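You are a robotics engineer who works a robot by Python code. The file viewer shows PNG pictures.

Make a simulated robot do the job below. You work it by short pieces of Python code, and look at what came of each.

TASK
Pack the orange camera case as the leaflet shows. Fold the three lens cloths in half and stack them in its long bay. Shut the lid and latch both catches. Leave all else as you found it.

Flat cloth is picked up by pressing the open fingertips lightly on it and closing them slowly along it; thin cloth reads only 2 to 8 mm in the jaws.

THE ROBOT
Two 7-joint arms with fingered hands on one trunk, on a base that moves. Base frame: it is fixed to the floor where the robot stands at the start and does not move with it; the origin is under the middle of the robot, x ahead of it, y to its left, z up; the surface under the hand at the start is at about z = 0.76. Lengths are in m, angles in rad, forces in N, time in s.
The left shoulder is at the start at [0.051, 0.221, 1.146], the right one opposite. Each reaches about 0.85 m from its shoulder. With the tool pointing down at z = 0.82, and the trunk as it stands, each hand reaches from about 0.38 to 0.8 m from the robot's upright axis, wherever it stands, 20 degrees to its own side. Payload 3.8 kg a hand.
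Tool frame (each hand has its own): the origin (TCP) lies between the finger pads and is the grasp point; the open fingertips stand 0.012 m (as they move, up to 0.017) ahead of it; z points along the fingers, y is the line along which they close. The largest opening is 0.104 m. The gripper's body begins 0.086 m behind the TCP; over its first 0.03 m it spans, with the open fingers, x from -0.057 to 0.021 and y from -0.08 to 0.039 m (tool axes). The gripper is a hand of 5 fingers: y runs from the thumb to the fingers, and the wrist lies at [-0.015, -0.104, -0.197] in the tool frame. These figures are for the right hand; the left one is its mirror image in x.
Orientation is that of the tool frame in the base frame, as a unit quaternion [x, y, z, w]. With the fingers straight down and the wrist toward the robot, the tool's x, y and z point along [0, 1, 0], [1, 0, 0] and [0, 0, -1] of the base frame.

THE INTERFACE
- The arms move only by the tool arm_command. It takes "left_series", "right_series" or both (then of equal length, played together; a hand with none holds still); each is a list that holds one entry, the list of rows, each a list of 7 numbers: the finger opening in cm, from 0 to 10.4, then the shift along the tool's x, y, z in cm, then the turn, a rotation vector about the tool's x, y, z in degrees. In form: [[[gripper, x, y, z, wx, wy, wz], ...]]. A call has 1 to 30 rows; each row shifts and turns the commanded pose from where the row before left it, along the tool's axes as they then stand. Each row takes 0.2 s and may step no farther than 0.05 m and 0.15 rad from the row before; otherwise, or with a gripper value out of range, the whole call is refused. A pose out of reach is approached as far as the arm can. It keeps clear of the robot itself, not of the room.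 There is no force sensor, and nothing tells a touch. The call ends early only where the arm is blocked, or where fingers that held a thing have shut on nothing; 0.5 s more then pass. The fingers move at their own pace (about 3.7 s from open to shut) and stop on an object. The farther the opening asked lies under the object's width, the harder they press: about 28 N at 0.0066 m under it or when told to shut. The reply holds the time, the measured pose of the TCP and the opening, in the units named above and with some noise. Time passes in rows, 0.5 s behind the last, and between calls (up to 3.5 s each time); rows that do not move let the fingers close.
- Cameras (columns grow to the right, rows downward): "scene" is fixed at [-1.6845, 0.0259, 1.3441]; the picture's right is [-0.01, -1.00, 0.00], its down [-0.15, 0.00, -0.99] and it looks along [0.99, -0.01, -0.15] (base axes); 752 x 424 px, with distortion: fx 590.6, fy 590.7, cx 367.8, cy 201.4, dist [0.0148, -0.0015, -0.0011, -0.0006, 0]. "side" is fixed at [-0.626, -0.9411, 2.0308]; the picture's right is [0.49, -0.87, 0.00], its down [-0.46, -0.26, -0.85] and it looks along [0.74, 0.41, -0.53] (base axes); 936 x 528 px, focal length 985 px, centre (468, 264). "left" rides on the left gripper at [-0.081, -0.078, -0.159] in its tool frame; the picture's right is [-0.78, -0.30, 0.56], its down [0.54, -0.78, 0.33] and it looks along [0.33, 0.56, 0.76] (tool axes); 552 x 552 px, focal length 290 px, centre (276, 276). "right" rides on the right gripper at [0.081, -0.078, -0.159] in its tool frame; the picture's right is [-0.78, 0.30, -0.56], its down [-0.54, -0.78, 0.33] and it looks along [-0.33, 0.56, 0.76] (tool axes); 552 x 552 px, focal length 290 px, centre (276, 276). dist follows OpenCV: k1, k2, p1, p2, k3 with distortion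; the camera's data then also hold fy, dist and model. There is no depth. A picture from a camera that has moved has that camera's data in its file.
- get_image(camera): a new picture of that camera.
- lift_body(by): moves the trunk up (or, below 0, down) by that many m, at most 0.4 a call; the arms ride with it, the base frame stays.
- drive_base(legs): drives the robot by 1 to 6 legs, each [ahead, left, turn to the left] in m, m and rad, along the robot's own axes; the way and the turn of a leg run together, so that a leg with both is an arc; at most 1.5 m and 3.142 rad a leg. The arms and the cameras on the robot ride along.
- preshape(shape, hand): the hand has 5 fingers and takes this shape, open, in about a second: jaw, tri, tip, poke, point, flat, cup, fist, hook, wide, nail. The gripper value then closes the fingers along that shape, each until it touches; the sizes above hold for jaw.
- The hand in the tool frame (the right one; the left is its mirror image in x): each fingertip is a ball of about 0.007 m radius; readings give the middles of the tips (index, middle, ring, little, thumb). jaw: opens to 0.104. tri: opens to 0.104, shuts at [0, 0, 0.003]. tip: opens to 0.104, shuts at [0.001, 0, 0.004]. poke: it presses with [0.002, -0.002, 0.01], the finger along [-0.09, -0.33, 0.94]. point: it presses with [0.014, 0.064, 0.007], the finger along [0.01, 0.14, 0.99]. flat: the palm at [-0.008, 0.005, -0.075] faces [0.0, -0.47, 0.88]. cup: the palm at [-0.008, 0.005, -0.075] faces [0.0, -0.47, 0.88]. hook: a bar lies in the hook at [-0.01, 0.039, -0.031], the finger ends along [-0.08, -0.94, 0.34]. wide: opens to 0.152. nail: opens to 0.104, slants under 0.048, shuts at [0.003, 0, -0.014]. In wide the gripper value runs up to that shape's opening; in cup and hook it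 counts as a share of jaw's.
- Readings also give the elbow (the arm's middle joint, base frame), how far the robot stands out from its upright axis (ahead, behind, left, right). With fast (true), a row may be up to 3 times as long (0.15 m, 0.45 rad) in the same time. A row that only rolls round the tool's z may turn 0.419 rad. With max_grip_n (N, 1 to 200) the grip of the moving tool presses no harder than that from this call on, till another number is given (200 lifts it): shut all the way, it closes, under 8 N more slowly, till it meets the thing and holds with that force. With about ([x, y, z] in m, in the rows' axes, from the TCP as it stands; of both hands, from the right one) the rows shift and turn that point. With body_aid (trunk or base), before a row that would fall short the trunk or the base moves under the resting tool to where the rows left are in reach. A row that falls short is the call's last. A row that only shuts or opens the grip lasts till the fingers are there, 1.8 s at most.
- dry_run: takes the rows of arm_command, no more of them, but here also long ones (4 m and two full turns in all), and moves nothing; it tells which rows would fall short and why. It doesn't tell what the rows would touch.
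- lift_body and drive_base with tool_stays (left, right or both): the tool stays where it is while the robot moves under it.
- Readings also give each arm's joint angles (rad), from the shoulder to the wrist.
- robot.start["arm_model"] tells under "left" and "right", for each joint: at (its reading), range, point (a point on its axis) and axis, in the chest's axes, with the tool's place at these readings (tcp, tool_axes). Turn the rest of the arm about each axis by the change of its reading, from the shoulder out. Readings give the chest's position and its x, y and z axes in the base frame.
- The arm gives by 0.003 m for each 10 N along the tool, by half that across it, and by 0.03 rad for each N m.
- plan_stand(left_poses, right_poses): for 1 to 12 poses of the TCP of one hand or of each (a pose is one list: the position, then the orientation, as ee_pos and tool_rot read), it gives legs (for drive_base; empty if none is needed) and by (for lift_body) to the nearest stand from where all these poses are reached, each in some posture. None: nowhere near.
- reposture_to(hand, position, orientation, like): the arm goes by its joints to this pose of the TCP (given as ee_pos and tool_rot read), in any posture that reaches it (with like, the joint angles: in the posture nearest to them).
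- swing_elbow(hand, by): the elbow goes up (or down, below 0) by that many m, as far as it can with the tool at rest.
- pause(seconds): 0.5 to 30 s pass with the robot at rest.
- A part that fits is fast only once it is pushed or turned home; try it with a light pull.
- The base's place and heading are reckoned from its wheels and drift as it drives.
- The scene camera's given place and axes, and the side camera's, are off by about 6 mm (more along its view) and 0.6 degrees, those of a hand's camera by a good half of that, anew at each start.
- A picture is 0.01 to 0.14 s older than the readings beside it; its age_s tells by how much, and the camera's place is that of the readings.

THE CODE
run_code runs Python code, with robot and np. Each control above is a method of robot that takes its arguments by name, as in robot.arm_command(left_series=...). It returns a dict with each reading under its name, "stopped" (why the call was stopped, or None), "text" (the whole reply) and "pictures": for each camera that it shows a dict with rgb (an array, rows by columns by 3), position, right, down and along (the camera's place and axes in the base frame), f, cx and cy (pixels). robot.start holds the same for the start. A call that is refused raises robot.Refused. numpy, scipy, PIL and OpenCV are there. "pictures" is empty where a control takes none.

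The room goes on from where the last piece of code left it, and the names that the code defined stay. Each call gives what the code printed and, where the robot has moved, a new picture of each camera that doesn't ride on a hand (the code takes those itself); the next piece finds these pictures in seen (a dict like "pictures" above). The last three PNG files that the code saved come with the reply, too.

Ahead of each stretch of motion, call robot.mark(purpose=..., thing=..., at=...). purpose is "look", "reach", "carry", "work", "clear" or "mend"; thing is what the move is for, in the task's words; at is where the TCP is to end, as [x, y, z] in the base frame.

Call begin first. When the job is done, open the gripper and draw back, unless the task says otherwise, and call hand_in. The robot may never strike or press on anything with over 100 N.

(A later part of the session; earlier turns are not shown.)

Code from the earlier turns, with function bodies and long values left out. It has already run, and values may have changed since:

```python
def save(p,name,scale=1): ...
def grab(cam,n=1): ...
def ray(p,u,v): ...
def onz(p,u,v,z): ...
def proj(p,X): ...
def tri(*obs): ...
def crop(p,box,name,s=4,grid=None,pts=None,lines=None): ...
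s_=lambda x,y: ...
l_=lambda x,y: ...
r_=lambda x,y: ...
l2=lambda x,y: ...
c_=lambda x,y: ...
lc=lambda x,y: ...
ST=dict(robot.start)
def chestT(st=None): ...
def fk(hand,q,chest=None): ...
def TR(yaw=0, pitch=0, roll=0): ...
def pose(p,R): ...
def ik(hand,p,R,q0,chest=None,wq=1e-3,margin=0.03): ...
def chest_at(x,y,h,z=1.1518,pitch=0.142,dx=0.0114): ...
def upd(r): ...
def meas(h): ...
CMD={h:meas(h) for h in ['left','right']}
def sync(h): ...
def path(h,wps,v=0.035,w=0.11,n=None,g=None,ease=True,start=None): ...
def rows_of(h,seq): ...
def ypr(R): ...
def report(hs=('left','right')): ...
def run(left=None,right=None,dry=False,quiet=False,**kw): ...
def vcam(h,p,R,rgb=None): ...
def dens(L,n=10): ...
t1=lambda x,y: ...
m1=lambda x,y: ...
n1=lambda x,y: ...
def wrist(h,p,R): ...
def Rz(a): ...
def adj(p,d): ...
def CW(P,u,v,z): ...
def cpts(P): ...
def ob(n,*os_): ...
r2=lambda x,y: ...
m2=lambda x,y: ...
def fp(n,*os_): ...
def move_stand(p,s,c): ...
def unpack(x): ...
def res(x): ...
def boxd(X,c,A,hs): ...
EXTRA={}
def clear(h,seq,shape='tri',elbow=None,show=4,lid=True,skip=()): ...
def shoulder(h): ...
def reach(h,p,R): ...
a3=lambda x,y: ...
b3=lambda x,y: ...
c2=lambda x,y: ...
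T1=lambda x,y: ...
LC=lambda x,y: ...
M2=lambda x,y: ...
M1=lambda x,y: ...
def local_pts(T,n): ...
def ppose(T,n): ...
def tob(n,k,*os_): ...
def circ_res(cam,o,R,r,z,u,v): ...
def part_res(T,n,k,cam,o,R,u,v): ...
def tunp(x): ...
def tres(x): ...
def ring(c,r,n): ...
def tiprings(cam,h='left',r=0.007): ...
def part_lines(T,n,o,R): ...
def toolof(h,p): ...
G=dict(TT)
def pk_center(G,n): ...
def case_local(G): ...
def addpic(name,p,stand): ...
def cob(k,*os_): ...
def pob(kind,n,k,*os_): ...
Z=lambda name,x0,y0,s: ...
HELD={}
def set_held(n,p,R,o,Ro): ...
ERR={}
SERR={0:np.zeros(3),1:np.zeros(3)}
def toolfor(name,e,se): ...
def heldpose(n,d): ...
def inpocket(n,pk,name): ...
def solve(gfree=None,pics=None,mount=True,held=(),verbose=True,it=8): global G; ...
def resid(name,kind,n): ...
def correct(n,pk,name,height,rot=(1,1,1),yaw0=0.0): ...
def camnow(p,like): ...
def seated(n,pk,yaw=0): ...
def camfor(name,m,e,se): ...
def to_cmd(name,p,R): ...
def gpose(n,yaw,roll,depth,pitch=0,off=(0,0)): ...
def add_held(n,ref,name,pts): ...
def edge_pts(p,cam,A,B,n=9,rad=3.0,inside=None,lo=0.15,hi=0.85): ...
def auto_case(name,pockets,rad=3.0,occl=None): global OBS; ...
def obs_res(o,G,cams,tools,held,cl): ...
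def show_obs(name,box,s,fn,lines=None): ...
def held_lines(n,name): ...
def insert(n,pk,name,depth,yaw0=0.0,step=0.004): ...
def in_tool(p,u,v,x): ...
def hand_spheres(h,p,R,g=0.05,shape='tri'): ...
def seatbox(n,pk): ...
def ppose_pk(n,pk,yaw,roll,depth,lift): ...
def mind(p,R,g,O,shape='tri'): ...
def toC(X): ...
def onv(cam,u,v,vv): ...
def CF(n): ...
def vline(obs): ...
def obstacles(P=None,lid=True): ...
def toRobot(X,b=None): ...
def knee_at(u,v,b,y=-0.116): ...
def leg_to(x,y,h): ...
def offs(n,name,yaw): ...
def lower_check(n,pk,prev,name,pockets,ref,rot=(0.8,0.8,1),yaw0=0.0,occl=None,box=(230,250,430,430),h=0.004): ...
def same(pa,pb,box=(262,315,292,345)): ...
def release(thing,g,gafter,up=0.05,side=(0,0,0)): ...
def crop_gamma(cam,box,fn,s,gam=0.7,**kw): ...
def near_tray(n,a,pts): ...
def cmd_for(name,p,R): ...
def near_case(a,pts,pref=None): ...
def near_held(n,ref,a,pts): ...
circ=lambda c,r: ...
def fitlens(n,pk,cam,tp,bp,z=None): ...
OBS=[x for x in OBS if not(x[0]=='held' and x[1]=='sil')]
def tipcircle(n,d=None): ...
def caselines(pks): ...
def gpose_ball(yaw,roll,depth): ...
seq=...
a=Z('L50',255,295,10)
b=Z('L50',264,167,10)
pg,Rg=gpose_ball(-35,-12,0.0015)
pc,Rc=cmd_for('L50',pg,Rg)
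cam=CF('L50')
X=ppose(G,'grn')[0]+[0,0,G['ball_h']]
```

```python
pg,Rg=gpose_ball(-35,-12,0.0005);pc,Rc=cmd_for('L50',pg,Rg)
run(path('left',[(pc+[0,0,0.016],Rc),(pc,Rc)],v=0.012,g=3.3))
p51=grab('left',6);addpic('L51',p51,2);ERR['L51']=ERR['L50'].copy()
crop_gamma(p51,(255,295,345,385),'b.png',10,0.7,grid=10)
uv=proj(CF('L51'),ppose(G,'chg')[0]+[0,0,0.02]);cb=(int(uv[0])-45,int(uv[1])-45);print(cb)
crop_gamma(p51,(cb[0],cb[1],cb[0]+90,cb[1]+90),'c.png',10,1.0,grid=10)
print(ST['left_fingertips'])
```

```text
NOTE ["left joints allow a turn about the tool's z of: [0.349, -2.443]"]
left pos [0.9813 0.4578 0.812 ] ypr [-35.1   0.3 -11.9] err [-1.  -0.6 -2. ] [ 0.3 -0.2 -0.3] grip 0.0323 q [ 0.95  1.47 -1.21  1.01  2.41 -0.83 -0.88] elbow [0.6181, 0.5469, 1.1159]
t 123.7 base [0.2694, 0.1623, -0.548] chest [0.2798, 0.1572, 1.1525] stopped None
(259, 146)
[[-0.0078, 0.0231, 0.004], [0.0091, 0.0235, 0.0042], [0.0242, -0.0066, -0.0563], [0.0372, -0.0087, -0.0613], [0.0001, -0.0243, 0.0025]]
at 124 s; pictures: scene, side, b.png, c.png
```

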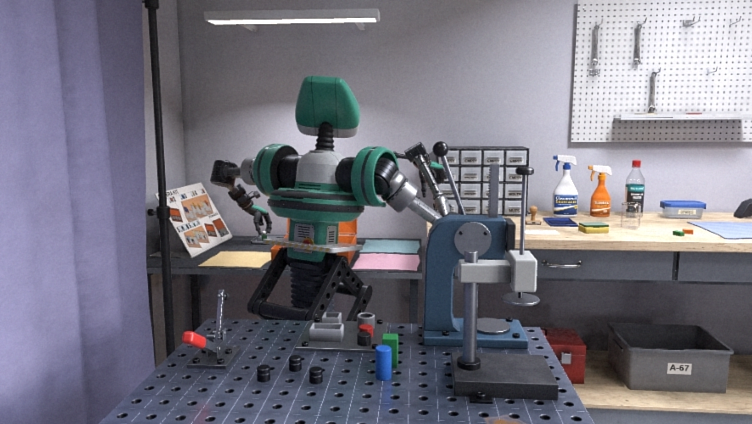

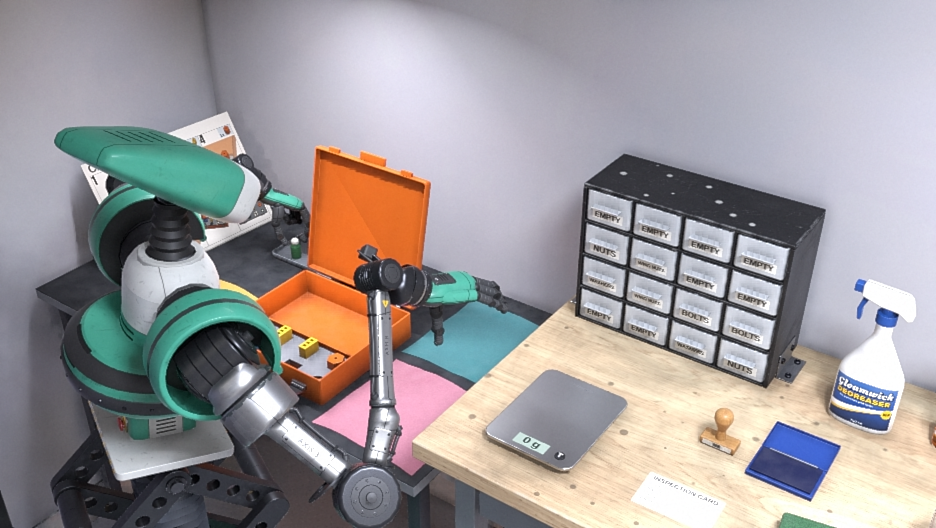

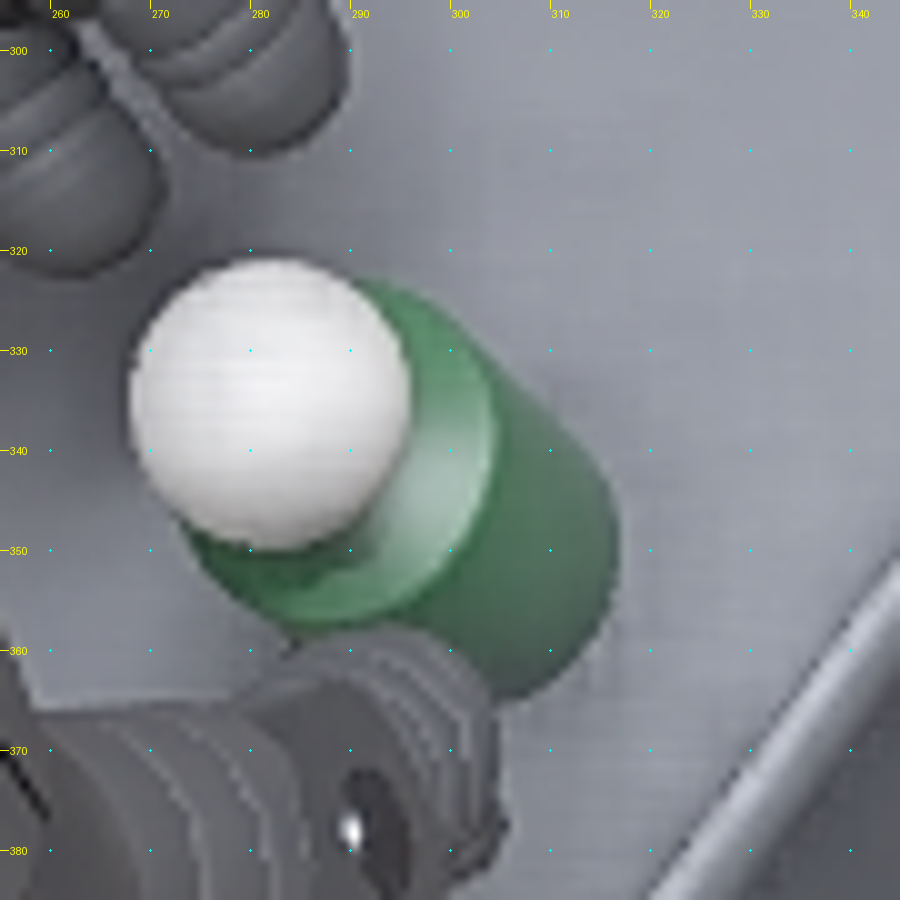

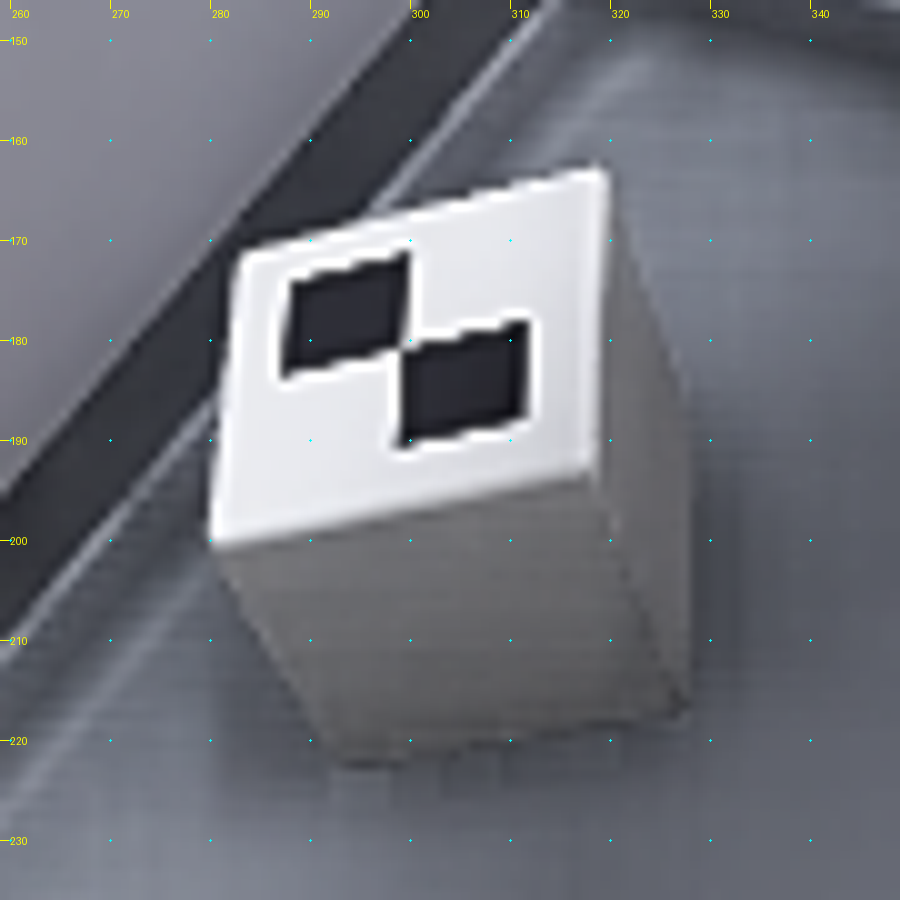

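```python
a=Z('L51',255,295,10);b=Z('L51',259,146,10)
pob('tray','grn','ball',a(270,404))
pob('tray','grn','top',*[a(*q) for q in [(375,278),(440,308),(485,370),(496,450),(470,535),(410,598),(320,624),(250,608),(195,555)]])
pob('tray','grn','bot',*[a(*q) for q in [(600,470),(621,545),(605,620),(560,680),(505,704)]])
print(near_tray('chg',b,[(240,250),(607,161),(598,474),(208,551),(693,713),(335,773)]))
pob('tray','chg','c',b(403,347))
solve(gfree=[],pics=['L45','L50','L51'],held=[],mount=False,it=6)
tp,tR=toolfor('L51',ERR['L51'],SERR);X=ppose(G,'grn')[0]+[0,0,G['ball_h']];print('ball in tool',(X-tp)@tR)
cam=CF('L51');print(14.1*((X-cam['position'])@cam['along'])/290)
print([ (proj(cam,tp+tR@np.array(t))).round(1) for t in np.array(ST['left_fingertips'])[[0,1,4]]])
```

```text
{'BL': (283.0, 171.0), 'BR': (319.7, 162.1), 'FR': (318.8, 193.4), 'FL': (279.8, 201.1), 'FRb': (328.3, 217.3), 'FLb': (292.5, 223.3)}
rms 0.95 bad [(('chg', 'BR', 'L45'), [-0.3, -1.0]), (('chg', 'FR', 'L51'), [-0.4, -1.1])]
ball in tool [-0.0005 -0.0001  0.0033]
0.009451903408220271
[array([280.4, 301.3]), array([262.2, 312.8]), array([292.6, 369.8])]
at 124 s; pictures: none, as the robot has not moved
```

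```python
p,R=CMD['left'];pn=p+[0,0,-0.0004]
run([(pn,R,2.4),(pn,R,0),(pn,R,0)],max_grip_n=8)
p52=grab('left',6);addpic('L52',p52,2);ERR['L52']=ERR['L51'].copy()
print(ST['left_fingertips'])
show_obs('L52',(255,295,345,385),10,'a.png',part_lines(G,'grn',*ppose(G,'grn')))
```

```text
NOTE ["left joints allow a turn about the tool's z of: [0.349, -2.443]"]
left pos [0.9813 0.4577 0.8118] ypr [-35.3   0.2 -11.9] err [-1.  -0.7 -1.8] [ 0.4 -0.2 -0.2] grip 0.0116 q [ 0.95  1.47 -1.21  1.01  2.41 -0.83 -0.88] elbow [0.619, 0.547, 1.1161]
t 126.2 base [0.2694, 0.1623, -0.548] chest [0.2796, 0.1571, 1.1525] stopped None
[[-0.0083, 0.0125, 0.004], [0.0082, 0.0121, 0.0043], [0.0251, -0.0069, -0.062], [0.0358, -0.0077, -0.0675], [0.0006, -0.0137, 0.0036]]
at 126 s; pictures: scene, side, a.png
```

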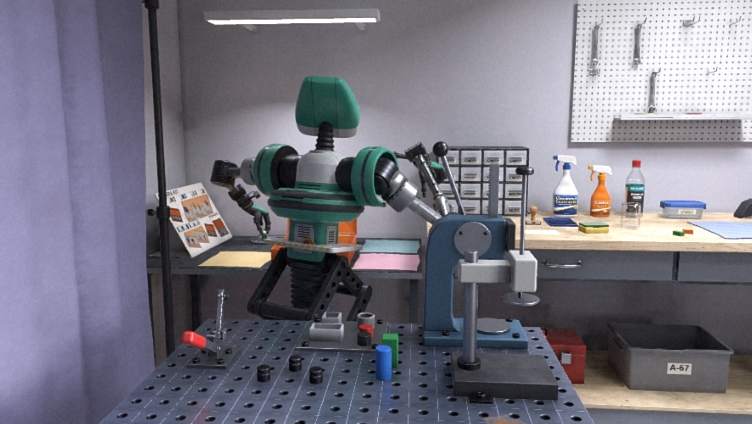

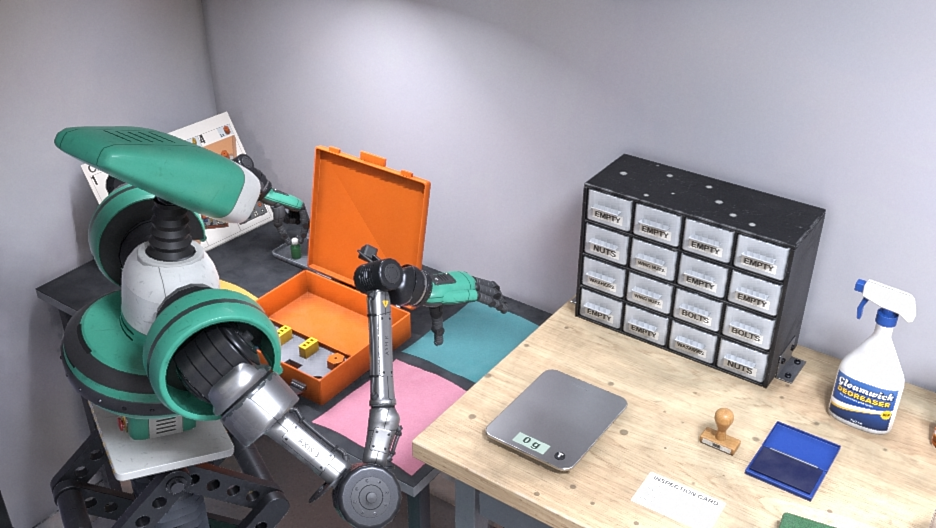

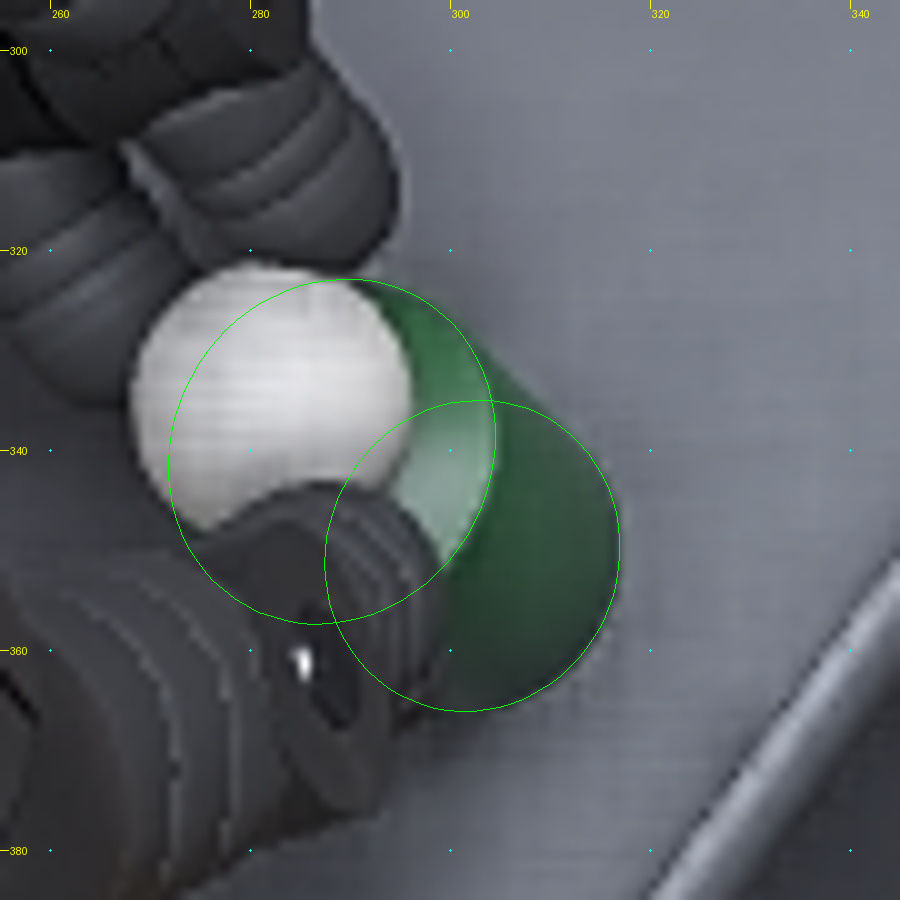

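```python
tp,tR=toolfor('L52',ERR['L52'],SERR)
set_held('grn',tp,tR,*ppose(G,'grn'));print(tipcircle('grn'))
EXTRA.pop('Tgrn')
pp,Rp=ppose_pk('grn','grn',-90,-12,0.0005,0.0224+0.04);pp=pp+[0.005,-0.001,0.003]
p,R=CMD['left']
seq=path('left',[(p+[-0.002,0.0,0.04],R),((0.91,0.455,0.883),TR(-42,0,-12)),((0.78,0.385,0.893),TR(-66,0,-12)),((0.67,0.25,0.893),TR(-92,0,-12)),((0.61,0.135,0.888),Rp),(pp,Rp)],v=0.04,w=0.11,g=0)
print(pp,[reach('left',a,b) for a,b,c in seq]);clear('left',[(a,b,1.2) for a,b,c in seq],elbow=ST['left_elbow'])
if run(seq,dry=True):
    robot.mark(purpose='carry',thing='green bottle',at=(pp-[0,0,0.055]).tolist())
    run(seq[:2],quiet=True);q=grab('left',2);s=same(p52,q,box=(270,322,310,345));print(s,ST['left_grip_width'])
    if max(abs(s[0]),abs(s[1]))<=2 and s[2]>0.7:
        run(seq[2:])
    p53=grab('left',6);addpic('L53',p53,2)
    solve(gfree=[],pics=['L43','L47','L48'],held=[],mount=False,it=4,verbose=False);ERR['L53']=ERR['L43'].copy()
    show_obs('L53',(130,170,450,552),2.6,'a.png',caselines(['chg','grn'])+seated('sil','sil')[1:]+held_lines('grn','L53'))
    crop_gamma(p53,(240,280,380,420),'b.png',7,0.6,grid=10)
```

```text
(array([-0.1,  0.7,  0. ]), np.float64(0.0143), array([0.0444, 0.0407, 0.043 ]))
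[0.5934 0.1009 0.8742] [0.566, 0.555, 0.522, 0.496, 0.47, 0.442, 0.415, 0.39, 0.365, 0.342, 0.322, 0.305, 0.288, 0.278, 0.274, 0.275, 0.277]
clear: [('wR', np.float64(0.048), 'finger', 16), ('wF', np.float64(0.051), 'finger', 16), ('wL', np.float64(0.062), 'finger', 7), ('lid', np.float64(0.066), 'knuckle', 6)]
DRY 17 rows: every row is in reach
NOTE ["left joints allow a turn about the tool's z of: [0.524, -2.793]"]
(0, 0, 0.99) 0.0116
NOTE ["left joints allow a turn about the tool's z of: [3.316, -0.175]"]
left pos [0.5928 0.099  0.8739] ypr [-95.6   0.1 -12.3] err [-0.6 -1.9 -0.3] [-0.2 -0.3 -0.2] grip 0.0112 q [ 0.86  1.34 -1.    2.42  1.54 -0.9  -0.13] elbow [0.6339, 0.5259, 1.0881]
t 130.6 base [0.2694, 0.1623, -0.548] chest [0.2796, 0.157, 1.1525] stopped None
at 131 s; pictures: scene, side, a.png, b.png
```

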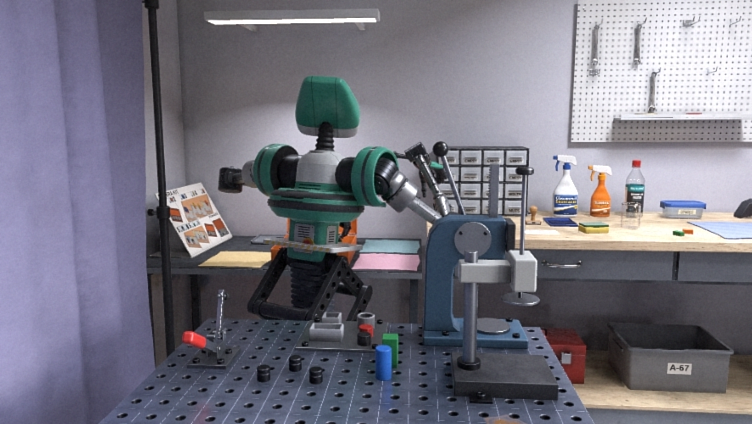

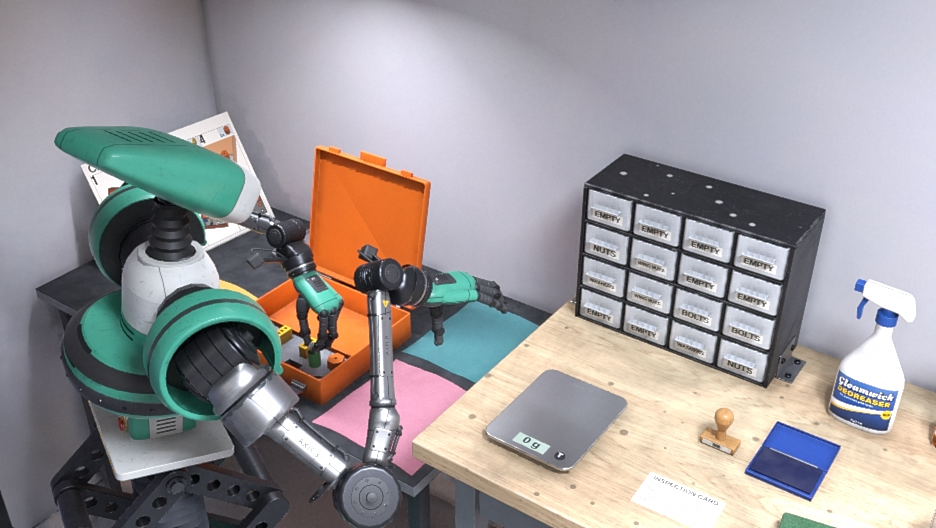

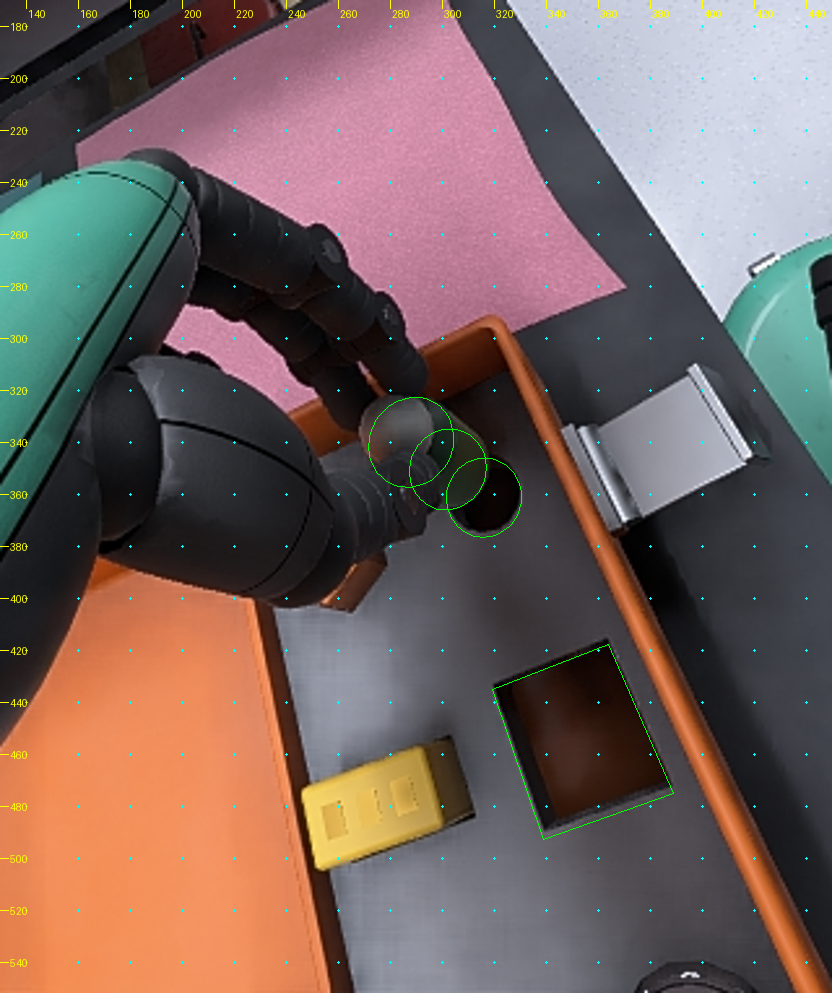

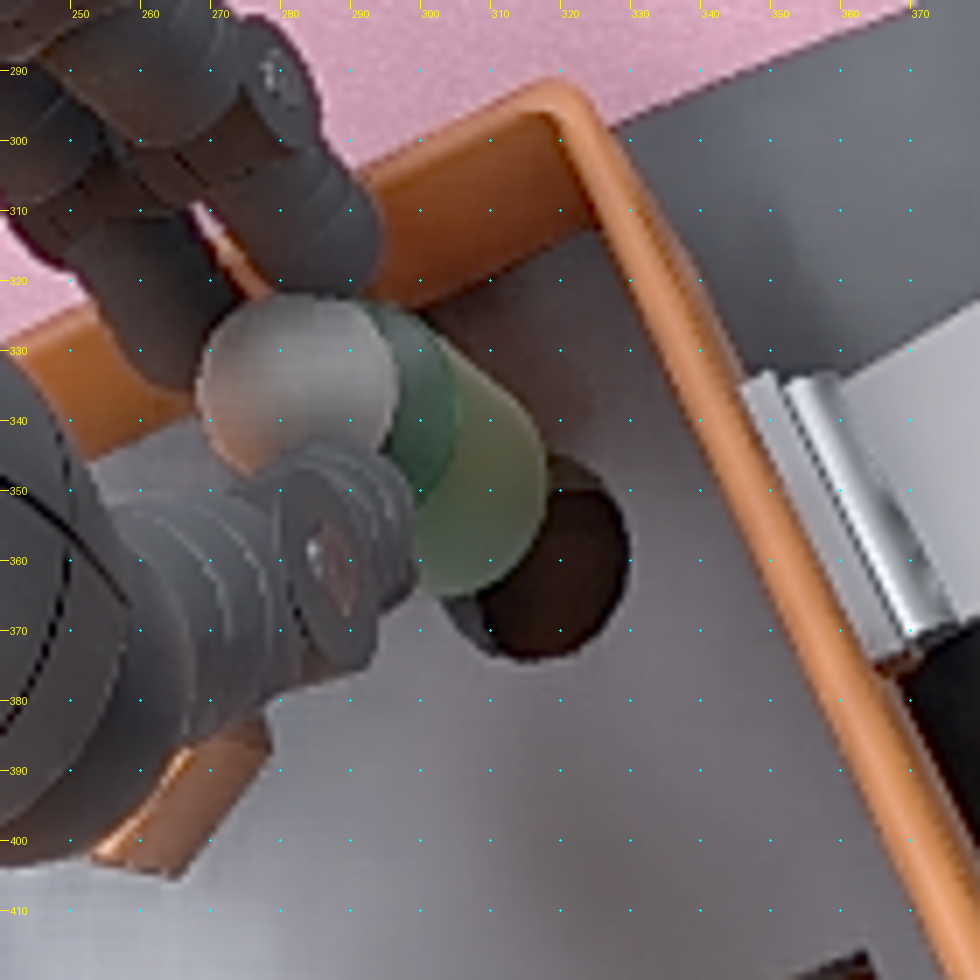

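```python
a=Z('L53',240,280,7);b=Z('L53',130,170,2.6)
pob('pocket','grn','top',*[a(*q) for q in [(565,457),(605,483),(629,535),(622,595),(585,645),(530,662),(480,648),(447,612)]])
near_case(b,[(492,685),(608,638),(671,787),(543,833)])
solve(gfree=[],pics=['L43','L53'],held=[],mount=False,it=4)
ad=auto_case('L53',['chg']);print(len(ad))
pob('held','grn','top',*[a(*q) for q in [(375,303),(425,330),(455,380),(459,430),(445,480),(420,512)]])
pob('held','grn','bot',*[a(*q) for q in [(530,420),(547,470),(540,525),(510,572),(465,595)]])
pob('held','grn','ball',a(298,395))
solve(gfree=[],pics=['L43','L53'],held=['grn'],mount=False,it=5)
print(inpocket('grn','grn','L53'),HELD['grn']['d'],tipcircle('grn'),ST['left_fingertips'])
show_obs('L53',(250,295,350,395),10,'a.png',caselines(['grn'])+held_lines('grn','L53'))
```

```text
['chgBR', 'chgFR', 'chgFL', 'chgBL']
rms 0.48 bad []
1
rms 0.5 bad []
(array([-0.0005,  0.0007,  0.0394]), array([ -1.9316,  -0.5576, -54.8996])) [-0.0253 -0.0172  0.0159 -0.0013  0.     -0.0001] (array([ 0.9,  1.7, -0.2]), np.float64(0.0141), array([0.0432, 0.0403, 0.0431])) [[-0.0087, 0.0113, 0.0045], [0.0076, 0.0125, 0.0043], [0.026, -0.0055, -0.065], [0.0367, -0.0058, -0.0694], [0.0006, -0.0137, 0.0036]]
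at 131 s; pictures: a.png
```

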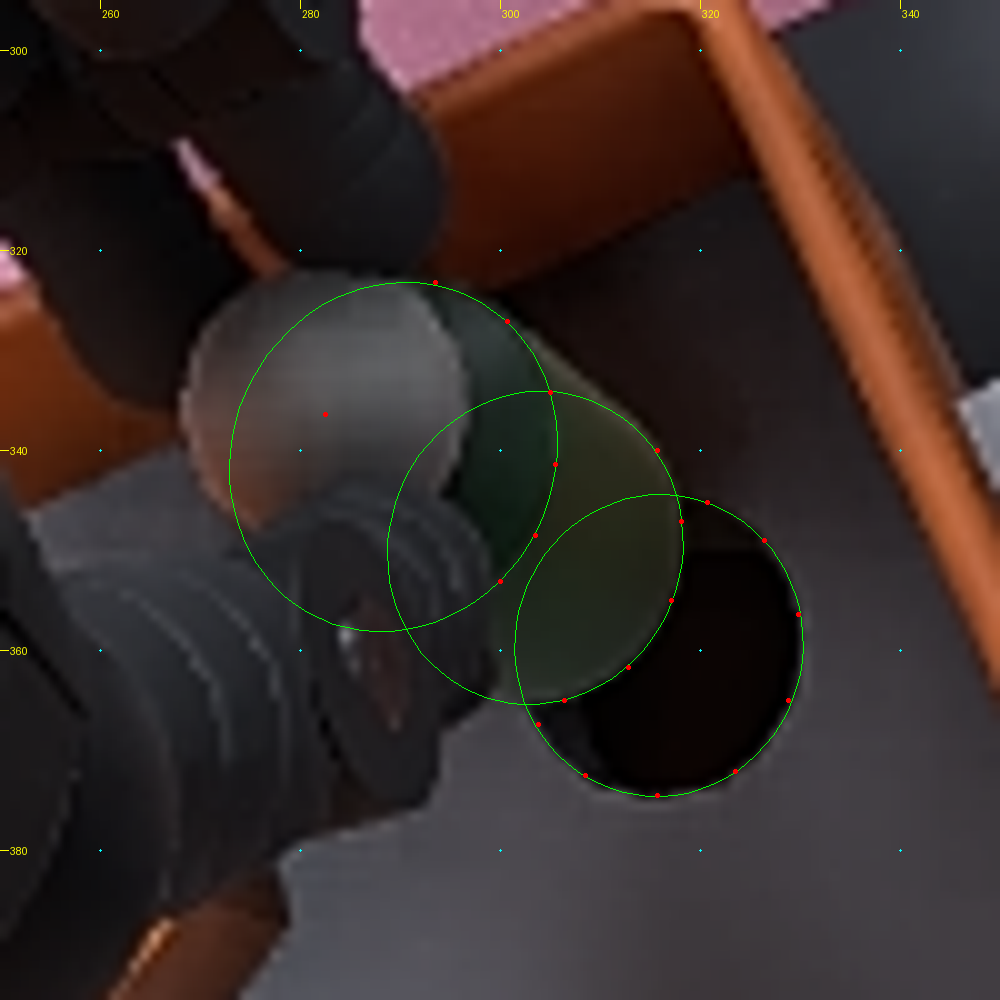

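```python
pn,Rn=correct('grn','grn','L53',0.004,rot=(0.7,0.7,0))
run(path('left',[(pn+[0,0,0.012],Rn),(pn,Rn)],v=0.011,g=0))
p54=grab('left',8);addpic('L54',p54,2);ERR['L54']=ERR['L53'].copy()
print(ST['left_fingertips'])
show_obs('L54',(230,270,450,552),3.5,'a.png',caselines(['chg','grn'])+held_lines('grn','L54'))
crop_gamma(p54,(250,295,350,395),'b.png',10,0.5,grid=10)
```

```text
NOTE ["left joints allow a turn about the tool's z of: [3.316, -0.349]"]
left pos [0.5933 0.0974 0.8387] ypr [-95.6  -0.9 -11.2] err [ 0.1 -1.8 -0.1] [-0.2 -0.1 -0.2] grip 0.0126 q [ 0.8   1.29 -1.06  2.38  1.41 -0.87 -0.12] elbow [0.6351, 0.5191, 1.0721]
t 132.0 base [0.2694, 0.1623, -0.548] chest [0.2797, 0.1571, 1.1525] stopped None
[[-0.0093, 0.0136, 0.004], [0.0091, 0.012, 0.0043], [0.026, -0.0055, -0.065], [0.0367, -0.0058, -0.0694], [-0.0015, -0.0139, 0.0018]]
at 132 s; pictures: scene, side, a.png, b.png
```

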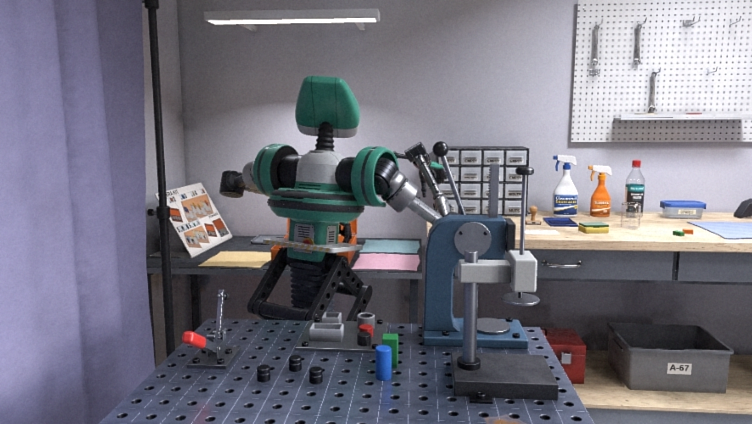

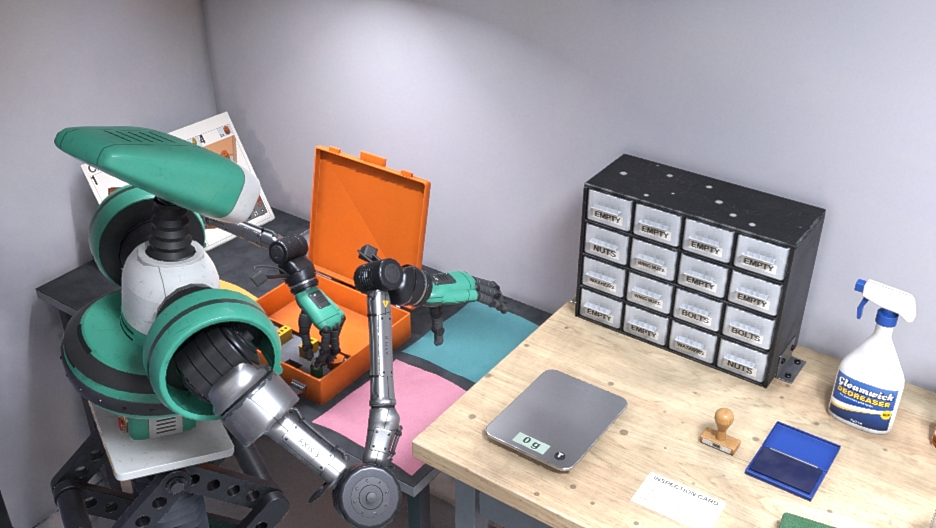

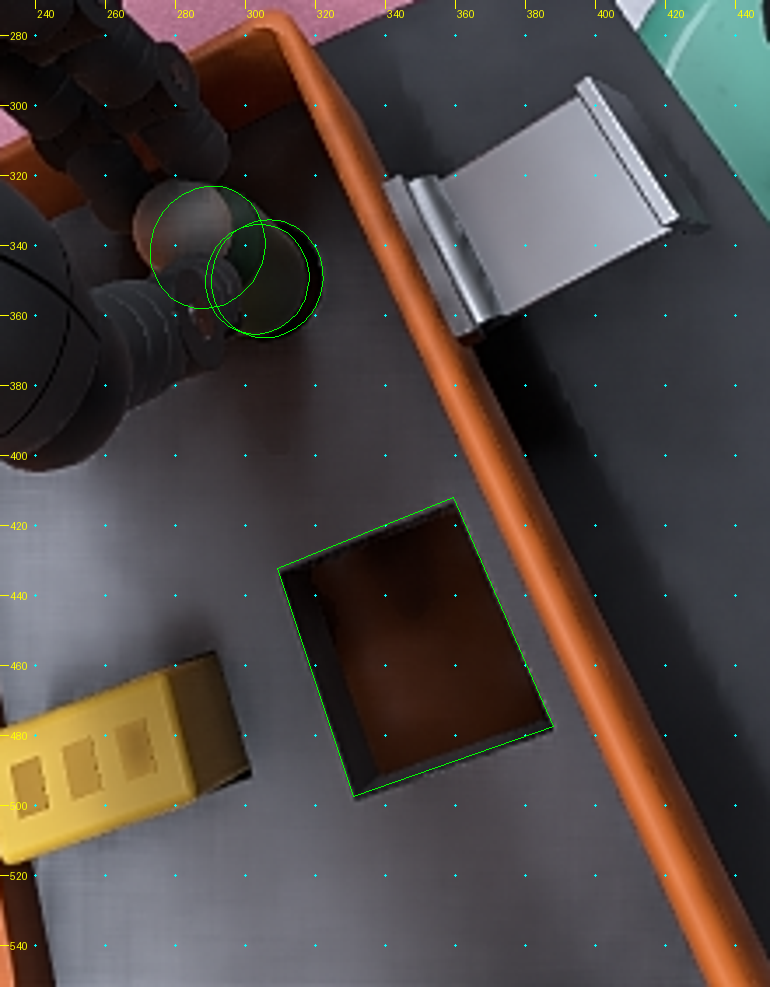

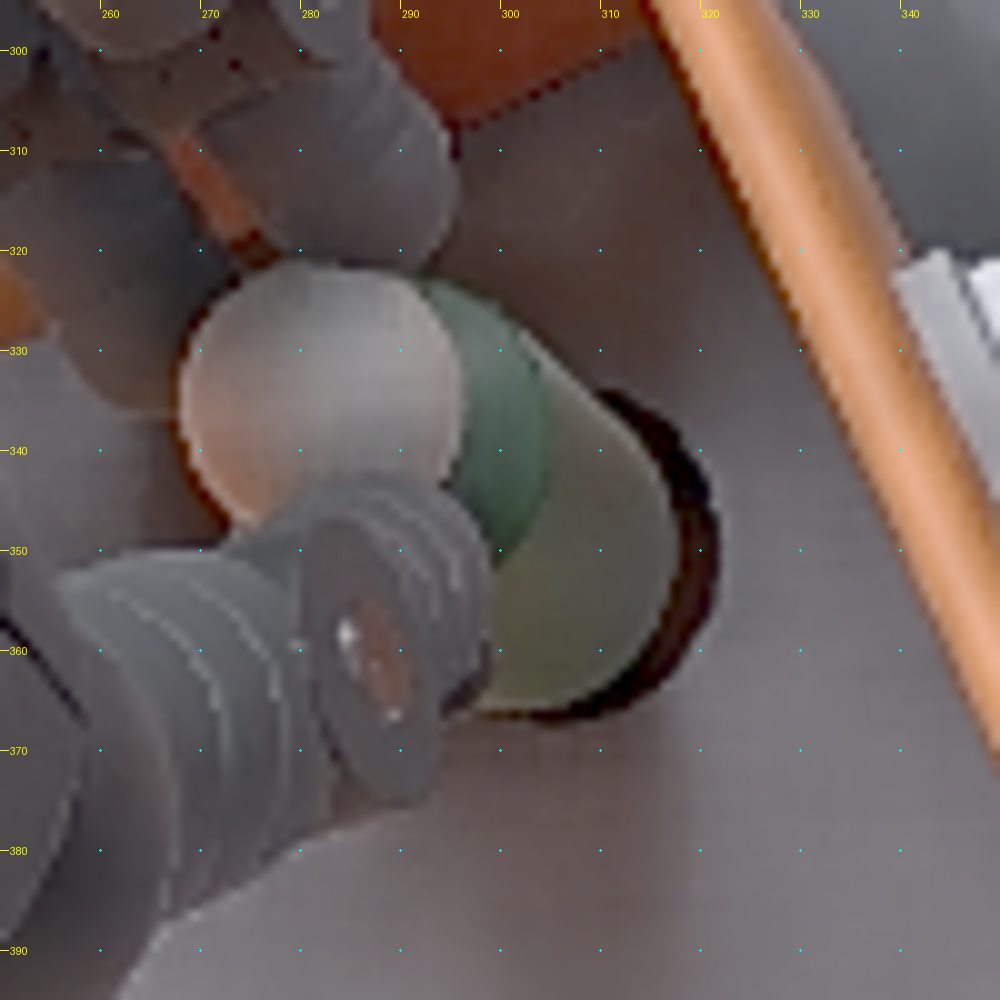

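```python
a=Z('L54',250,295,10);b=Z('L54',230,270,3.5)
pob('pocket','grn','top',*[a(*q) for q in [(610,389),(665,420),(705,480),(721,550),(708,620),(668,678),(610,713),(550,724)]])
near_case(b,[(277,570),(455,499),(554,729),(356,800)])
OBS[:]=[o for o in OBS if not(o[0]=='held' and o[1]=='grn' and o[3]=='L53')]
pob('held','grn','top',*[a(*q) for q in [(430,281),(495,310),(540,380),(552,450),(535,520),(505,560)]])
pob('held','grn','bot',*[a(*q) for q in [(660,475),(679,540),(668,610),(630,668),(570,703),(510,708)]])
pob('held','grn','ball',a(323,413))
solve(gfree=[],pics=['L43','L53','L54'],held=['grn'],mount=False,it=5)
print(inpocket('grn','grn','L54'),HELD['grn']['d'],tipcircle('grn'))
show_obs('L54',(250,295,350,395),10,'a.png',caselines(['grn'])+held_lines('grn','L54'))
```

```text
['chgBR', 'chgFR', 'chgFL', 'chgBL']
rms 0.59 bad []
(array([0.0015, 0.0004, 0.0042]), array([  0.5664,   0.5194, -54.6075])) [-0.0058 -0.0109  0.0037 -0.0007 -0.0002  0.0002] (array([-0.7,  1.6,  0.1]), np.float64(0.0149), array([0.0445, 0.0406, 0.0453]))
at 132 s; pictures: a.png
```

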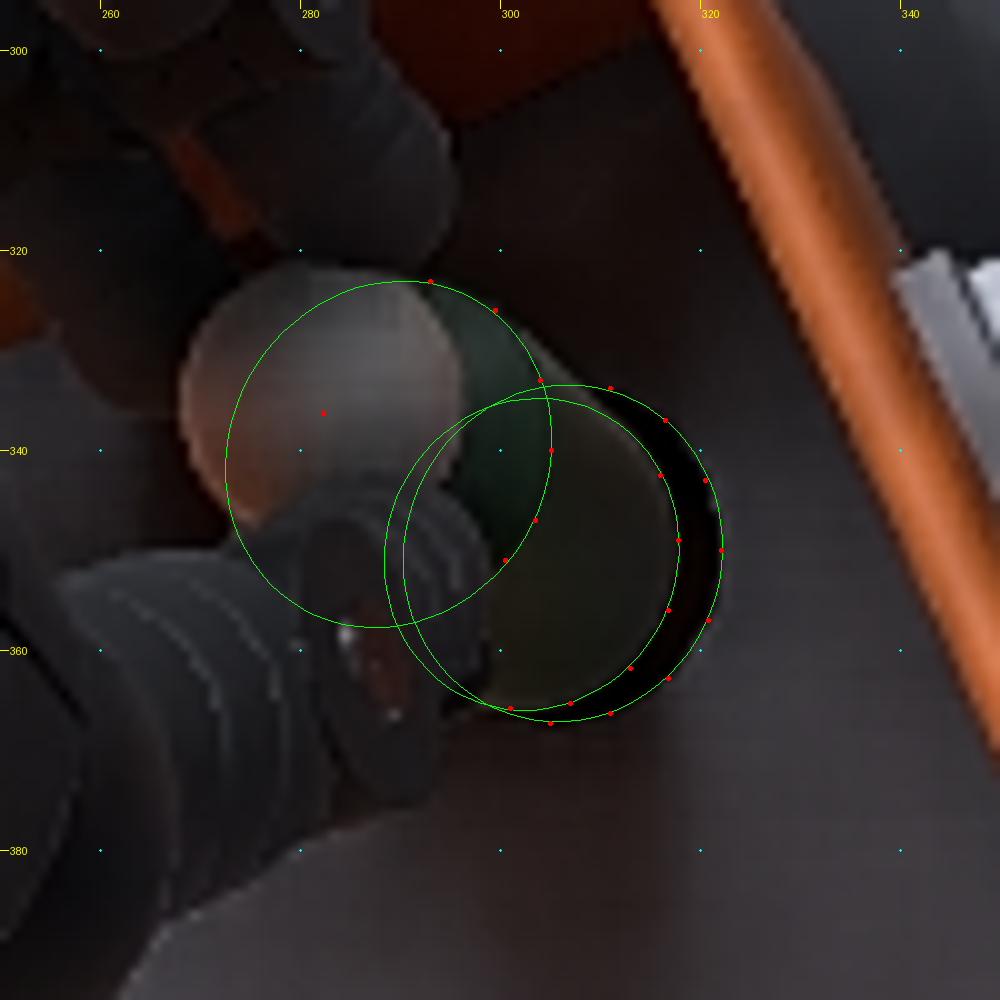

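```python
p,R=CMD['left'];pn=p+Rz(G['ca'])@np.array([-0.0012,0.0001,0])
e0=meas('left')[0][2]-p[2]
run([(pn,R,0),(pn+[0,0,-0.004],R,0),(pn+[0,0,-0.008],R,0)])
e1=meas('left')[0][2]-CMD['left'][0][2];q=grab('left',4);s=same(p54,q,box=(266,320,304,344));print(e0,e1,s)
crop_gamma(q,(250,295,350,395),'a.png',8,0.5,grid=10)
if e1-e0<0.0009 and max(abs(np.array(s[:2])))<=1:
    run([(pn+[0,0,-0.013],R,0),(pn+[0,0,-0.018],R,0),(pn+[0,0,-0.021],R,0)]);q=grab('left',4);print(same(p54,q,box=(266,320,304,344)))
print(ST['left_fingertips'])
crop_gamma(q,(250,295,350,395),'b.png',8,0.5,grid=10)
```

```text
NOTE ["left joints allow a turn about the tool's z of: [3.316, -0.349]"]
left pos [0.5918 0.0974 0.8309] ypr [-95.6  -0.9 -11.2] err [-0.2 -2.   0.1] [-0.2 -0.1 -0.2] grip 0.0126 q [ 0.79  1.28 -1.07  2.37  1.39 -0.86 -0.12] elbow [0.635, 0.5189, 1.0687]
t 132.8 base [0.2694, 0.1623, -0.548] chest [0.2797, 0.157, 1.1525] stopped None
-7.670886963961898e-05 0.000123291130360359 (0, 0, 0.95)
NOTE ["left joints allow a turn about the tool's z of: [3.316, -0.524]"]
left pos [0.5922 0.0979 0.8185] ypr [-95.6  -0.8 -11.1] err [ 0.2 -1.5  0.7] [-0.3  0.  -0.2] grip 0.0129 q [ 0.77  1.27 -1.08  2.35  1.36 -0.84 -0.13] elbow [0.6339, 0.5179, 1.0651]
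t 133.7 base [0.2694, 0.1624, -0.548] chest [0.2795, 0.1573, 1.1525] stopped None
(0, 0, 0.93)
[[-0.0093, 0.0136, 0.004], [0.0091, 0.012, 0.0043], [0.026, -0.0055, -0.065], [0.0367, -0.0058, -0.0694], [-0.0015, -0.0139, 0.0018]]
at 134 s; pictures: scene, side, a.png, b.png
```

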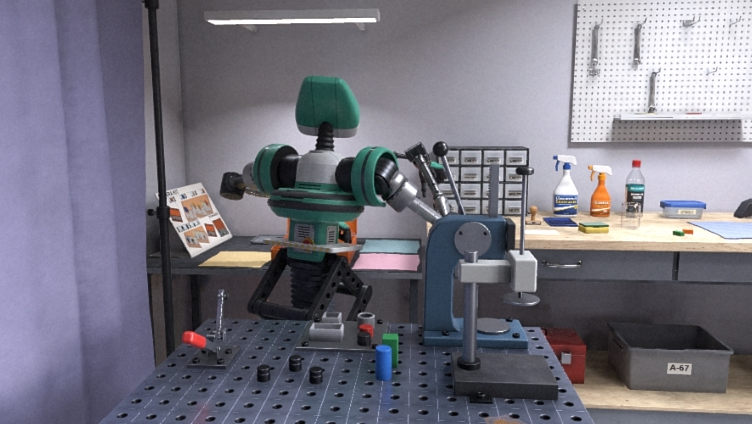

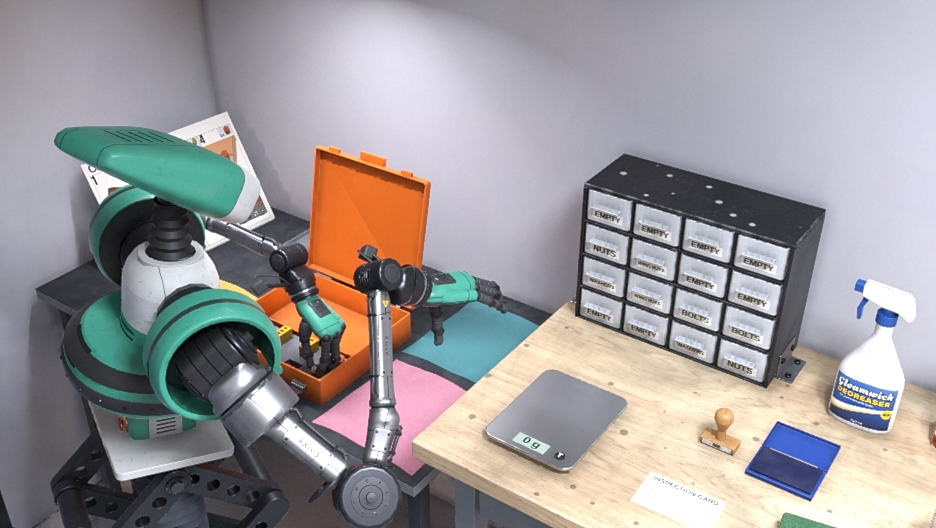

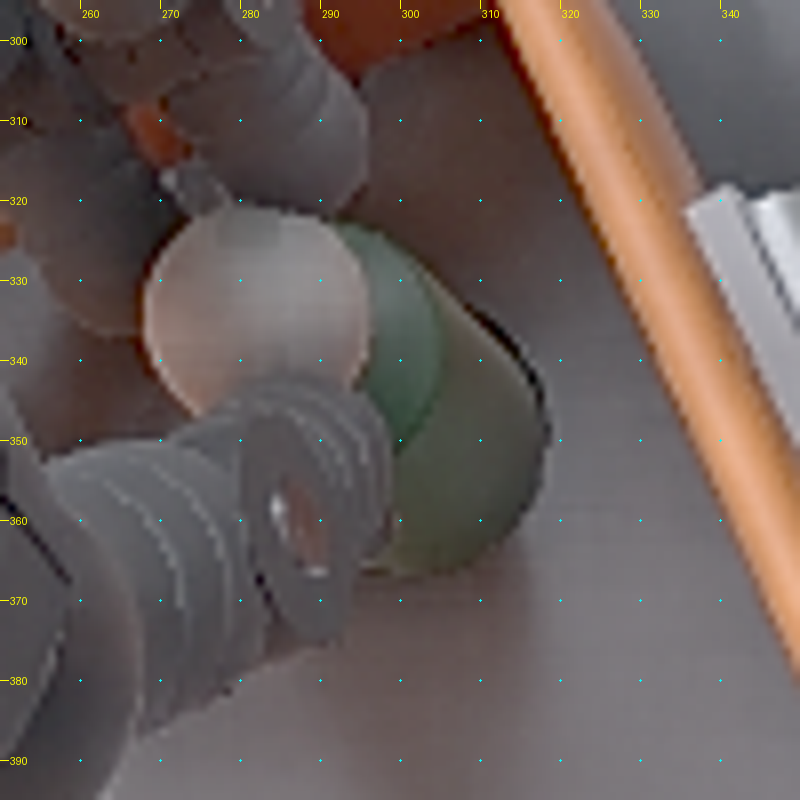

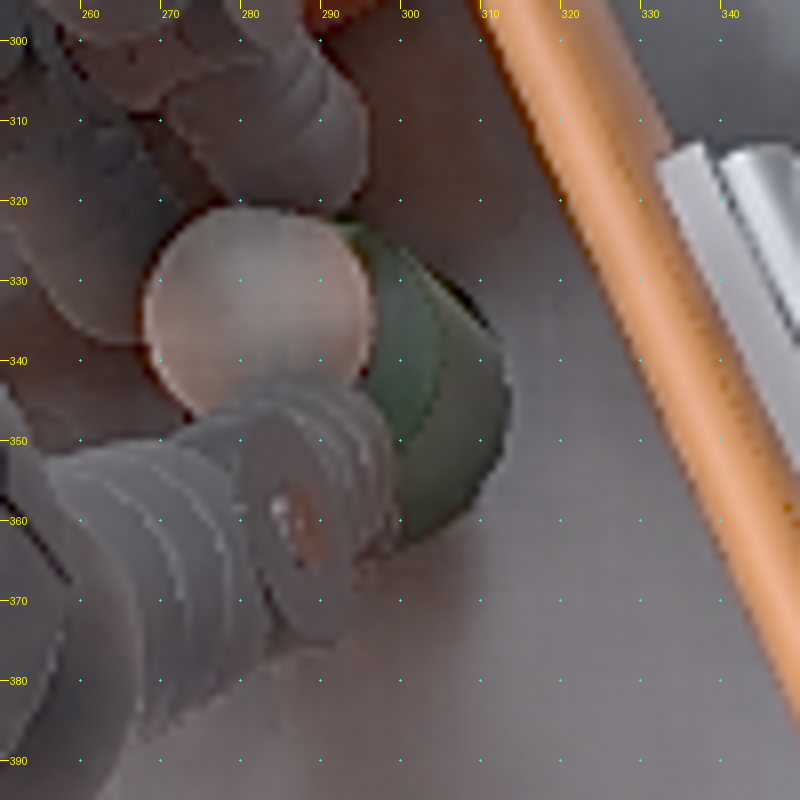

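```python
p55=release('green bottle',2.3,3.0,up=0.045)
addpic('L55',p55,2);ERR['L55']=ERR['L53'].copy()
ad=auto_case('L55',['chg']);print(len(ad))
EXTRA['grn']=seatbox('grn','grn')
cam=CF('L55');Xb=CW(G,*(pk_center(G,'grn')*[1,1,0]+[0,0,G['fl']+G['ball_h']]))
crop_gamma(cam,(230,270,450,552),'a.png',3.5,0.6,grid=20,lines=seated('grn','grn')[1:]+caselines(['chg']),pts=[Xb])
crop_gamma(p55,(0,0,552,552),'b.png',1.7,0.7)
```

```text
NOTE ["left joints allow a turn about the tool's z of: [3.316, -0.175]"]
left pos [0.5934 0.1011 0.8633] ypr [-95.6  -0.8 -11.1] err [-0.6 -1.3  0.5] [-0.3  0.  -0.2] grip 0.0303 q [ 0.83  1.32 -1.01  2.42  1.47 -0.91 -0.11] elbow [0.634, 0.5239, 1.083]
t 135.8 base [0.2694, 0.1623, -0.548] chest [0.2794, 0.1573, 1.1525] stopped None
3
at 136 s; pictures: scene, side, a.png, b.png
```

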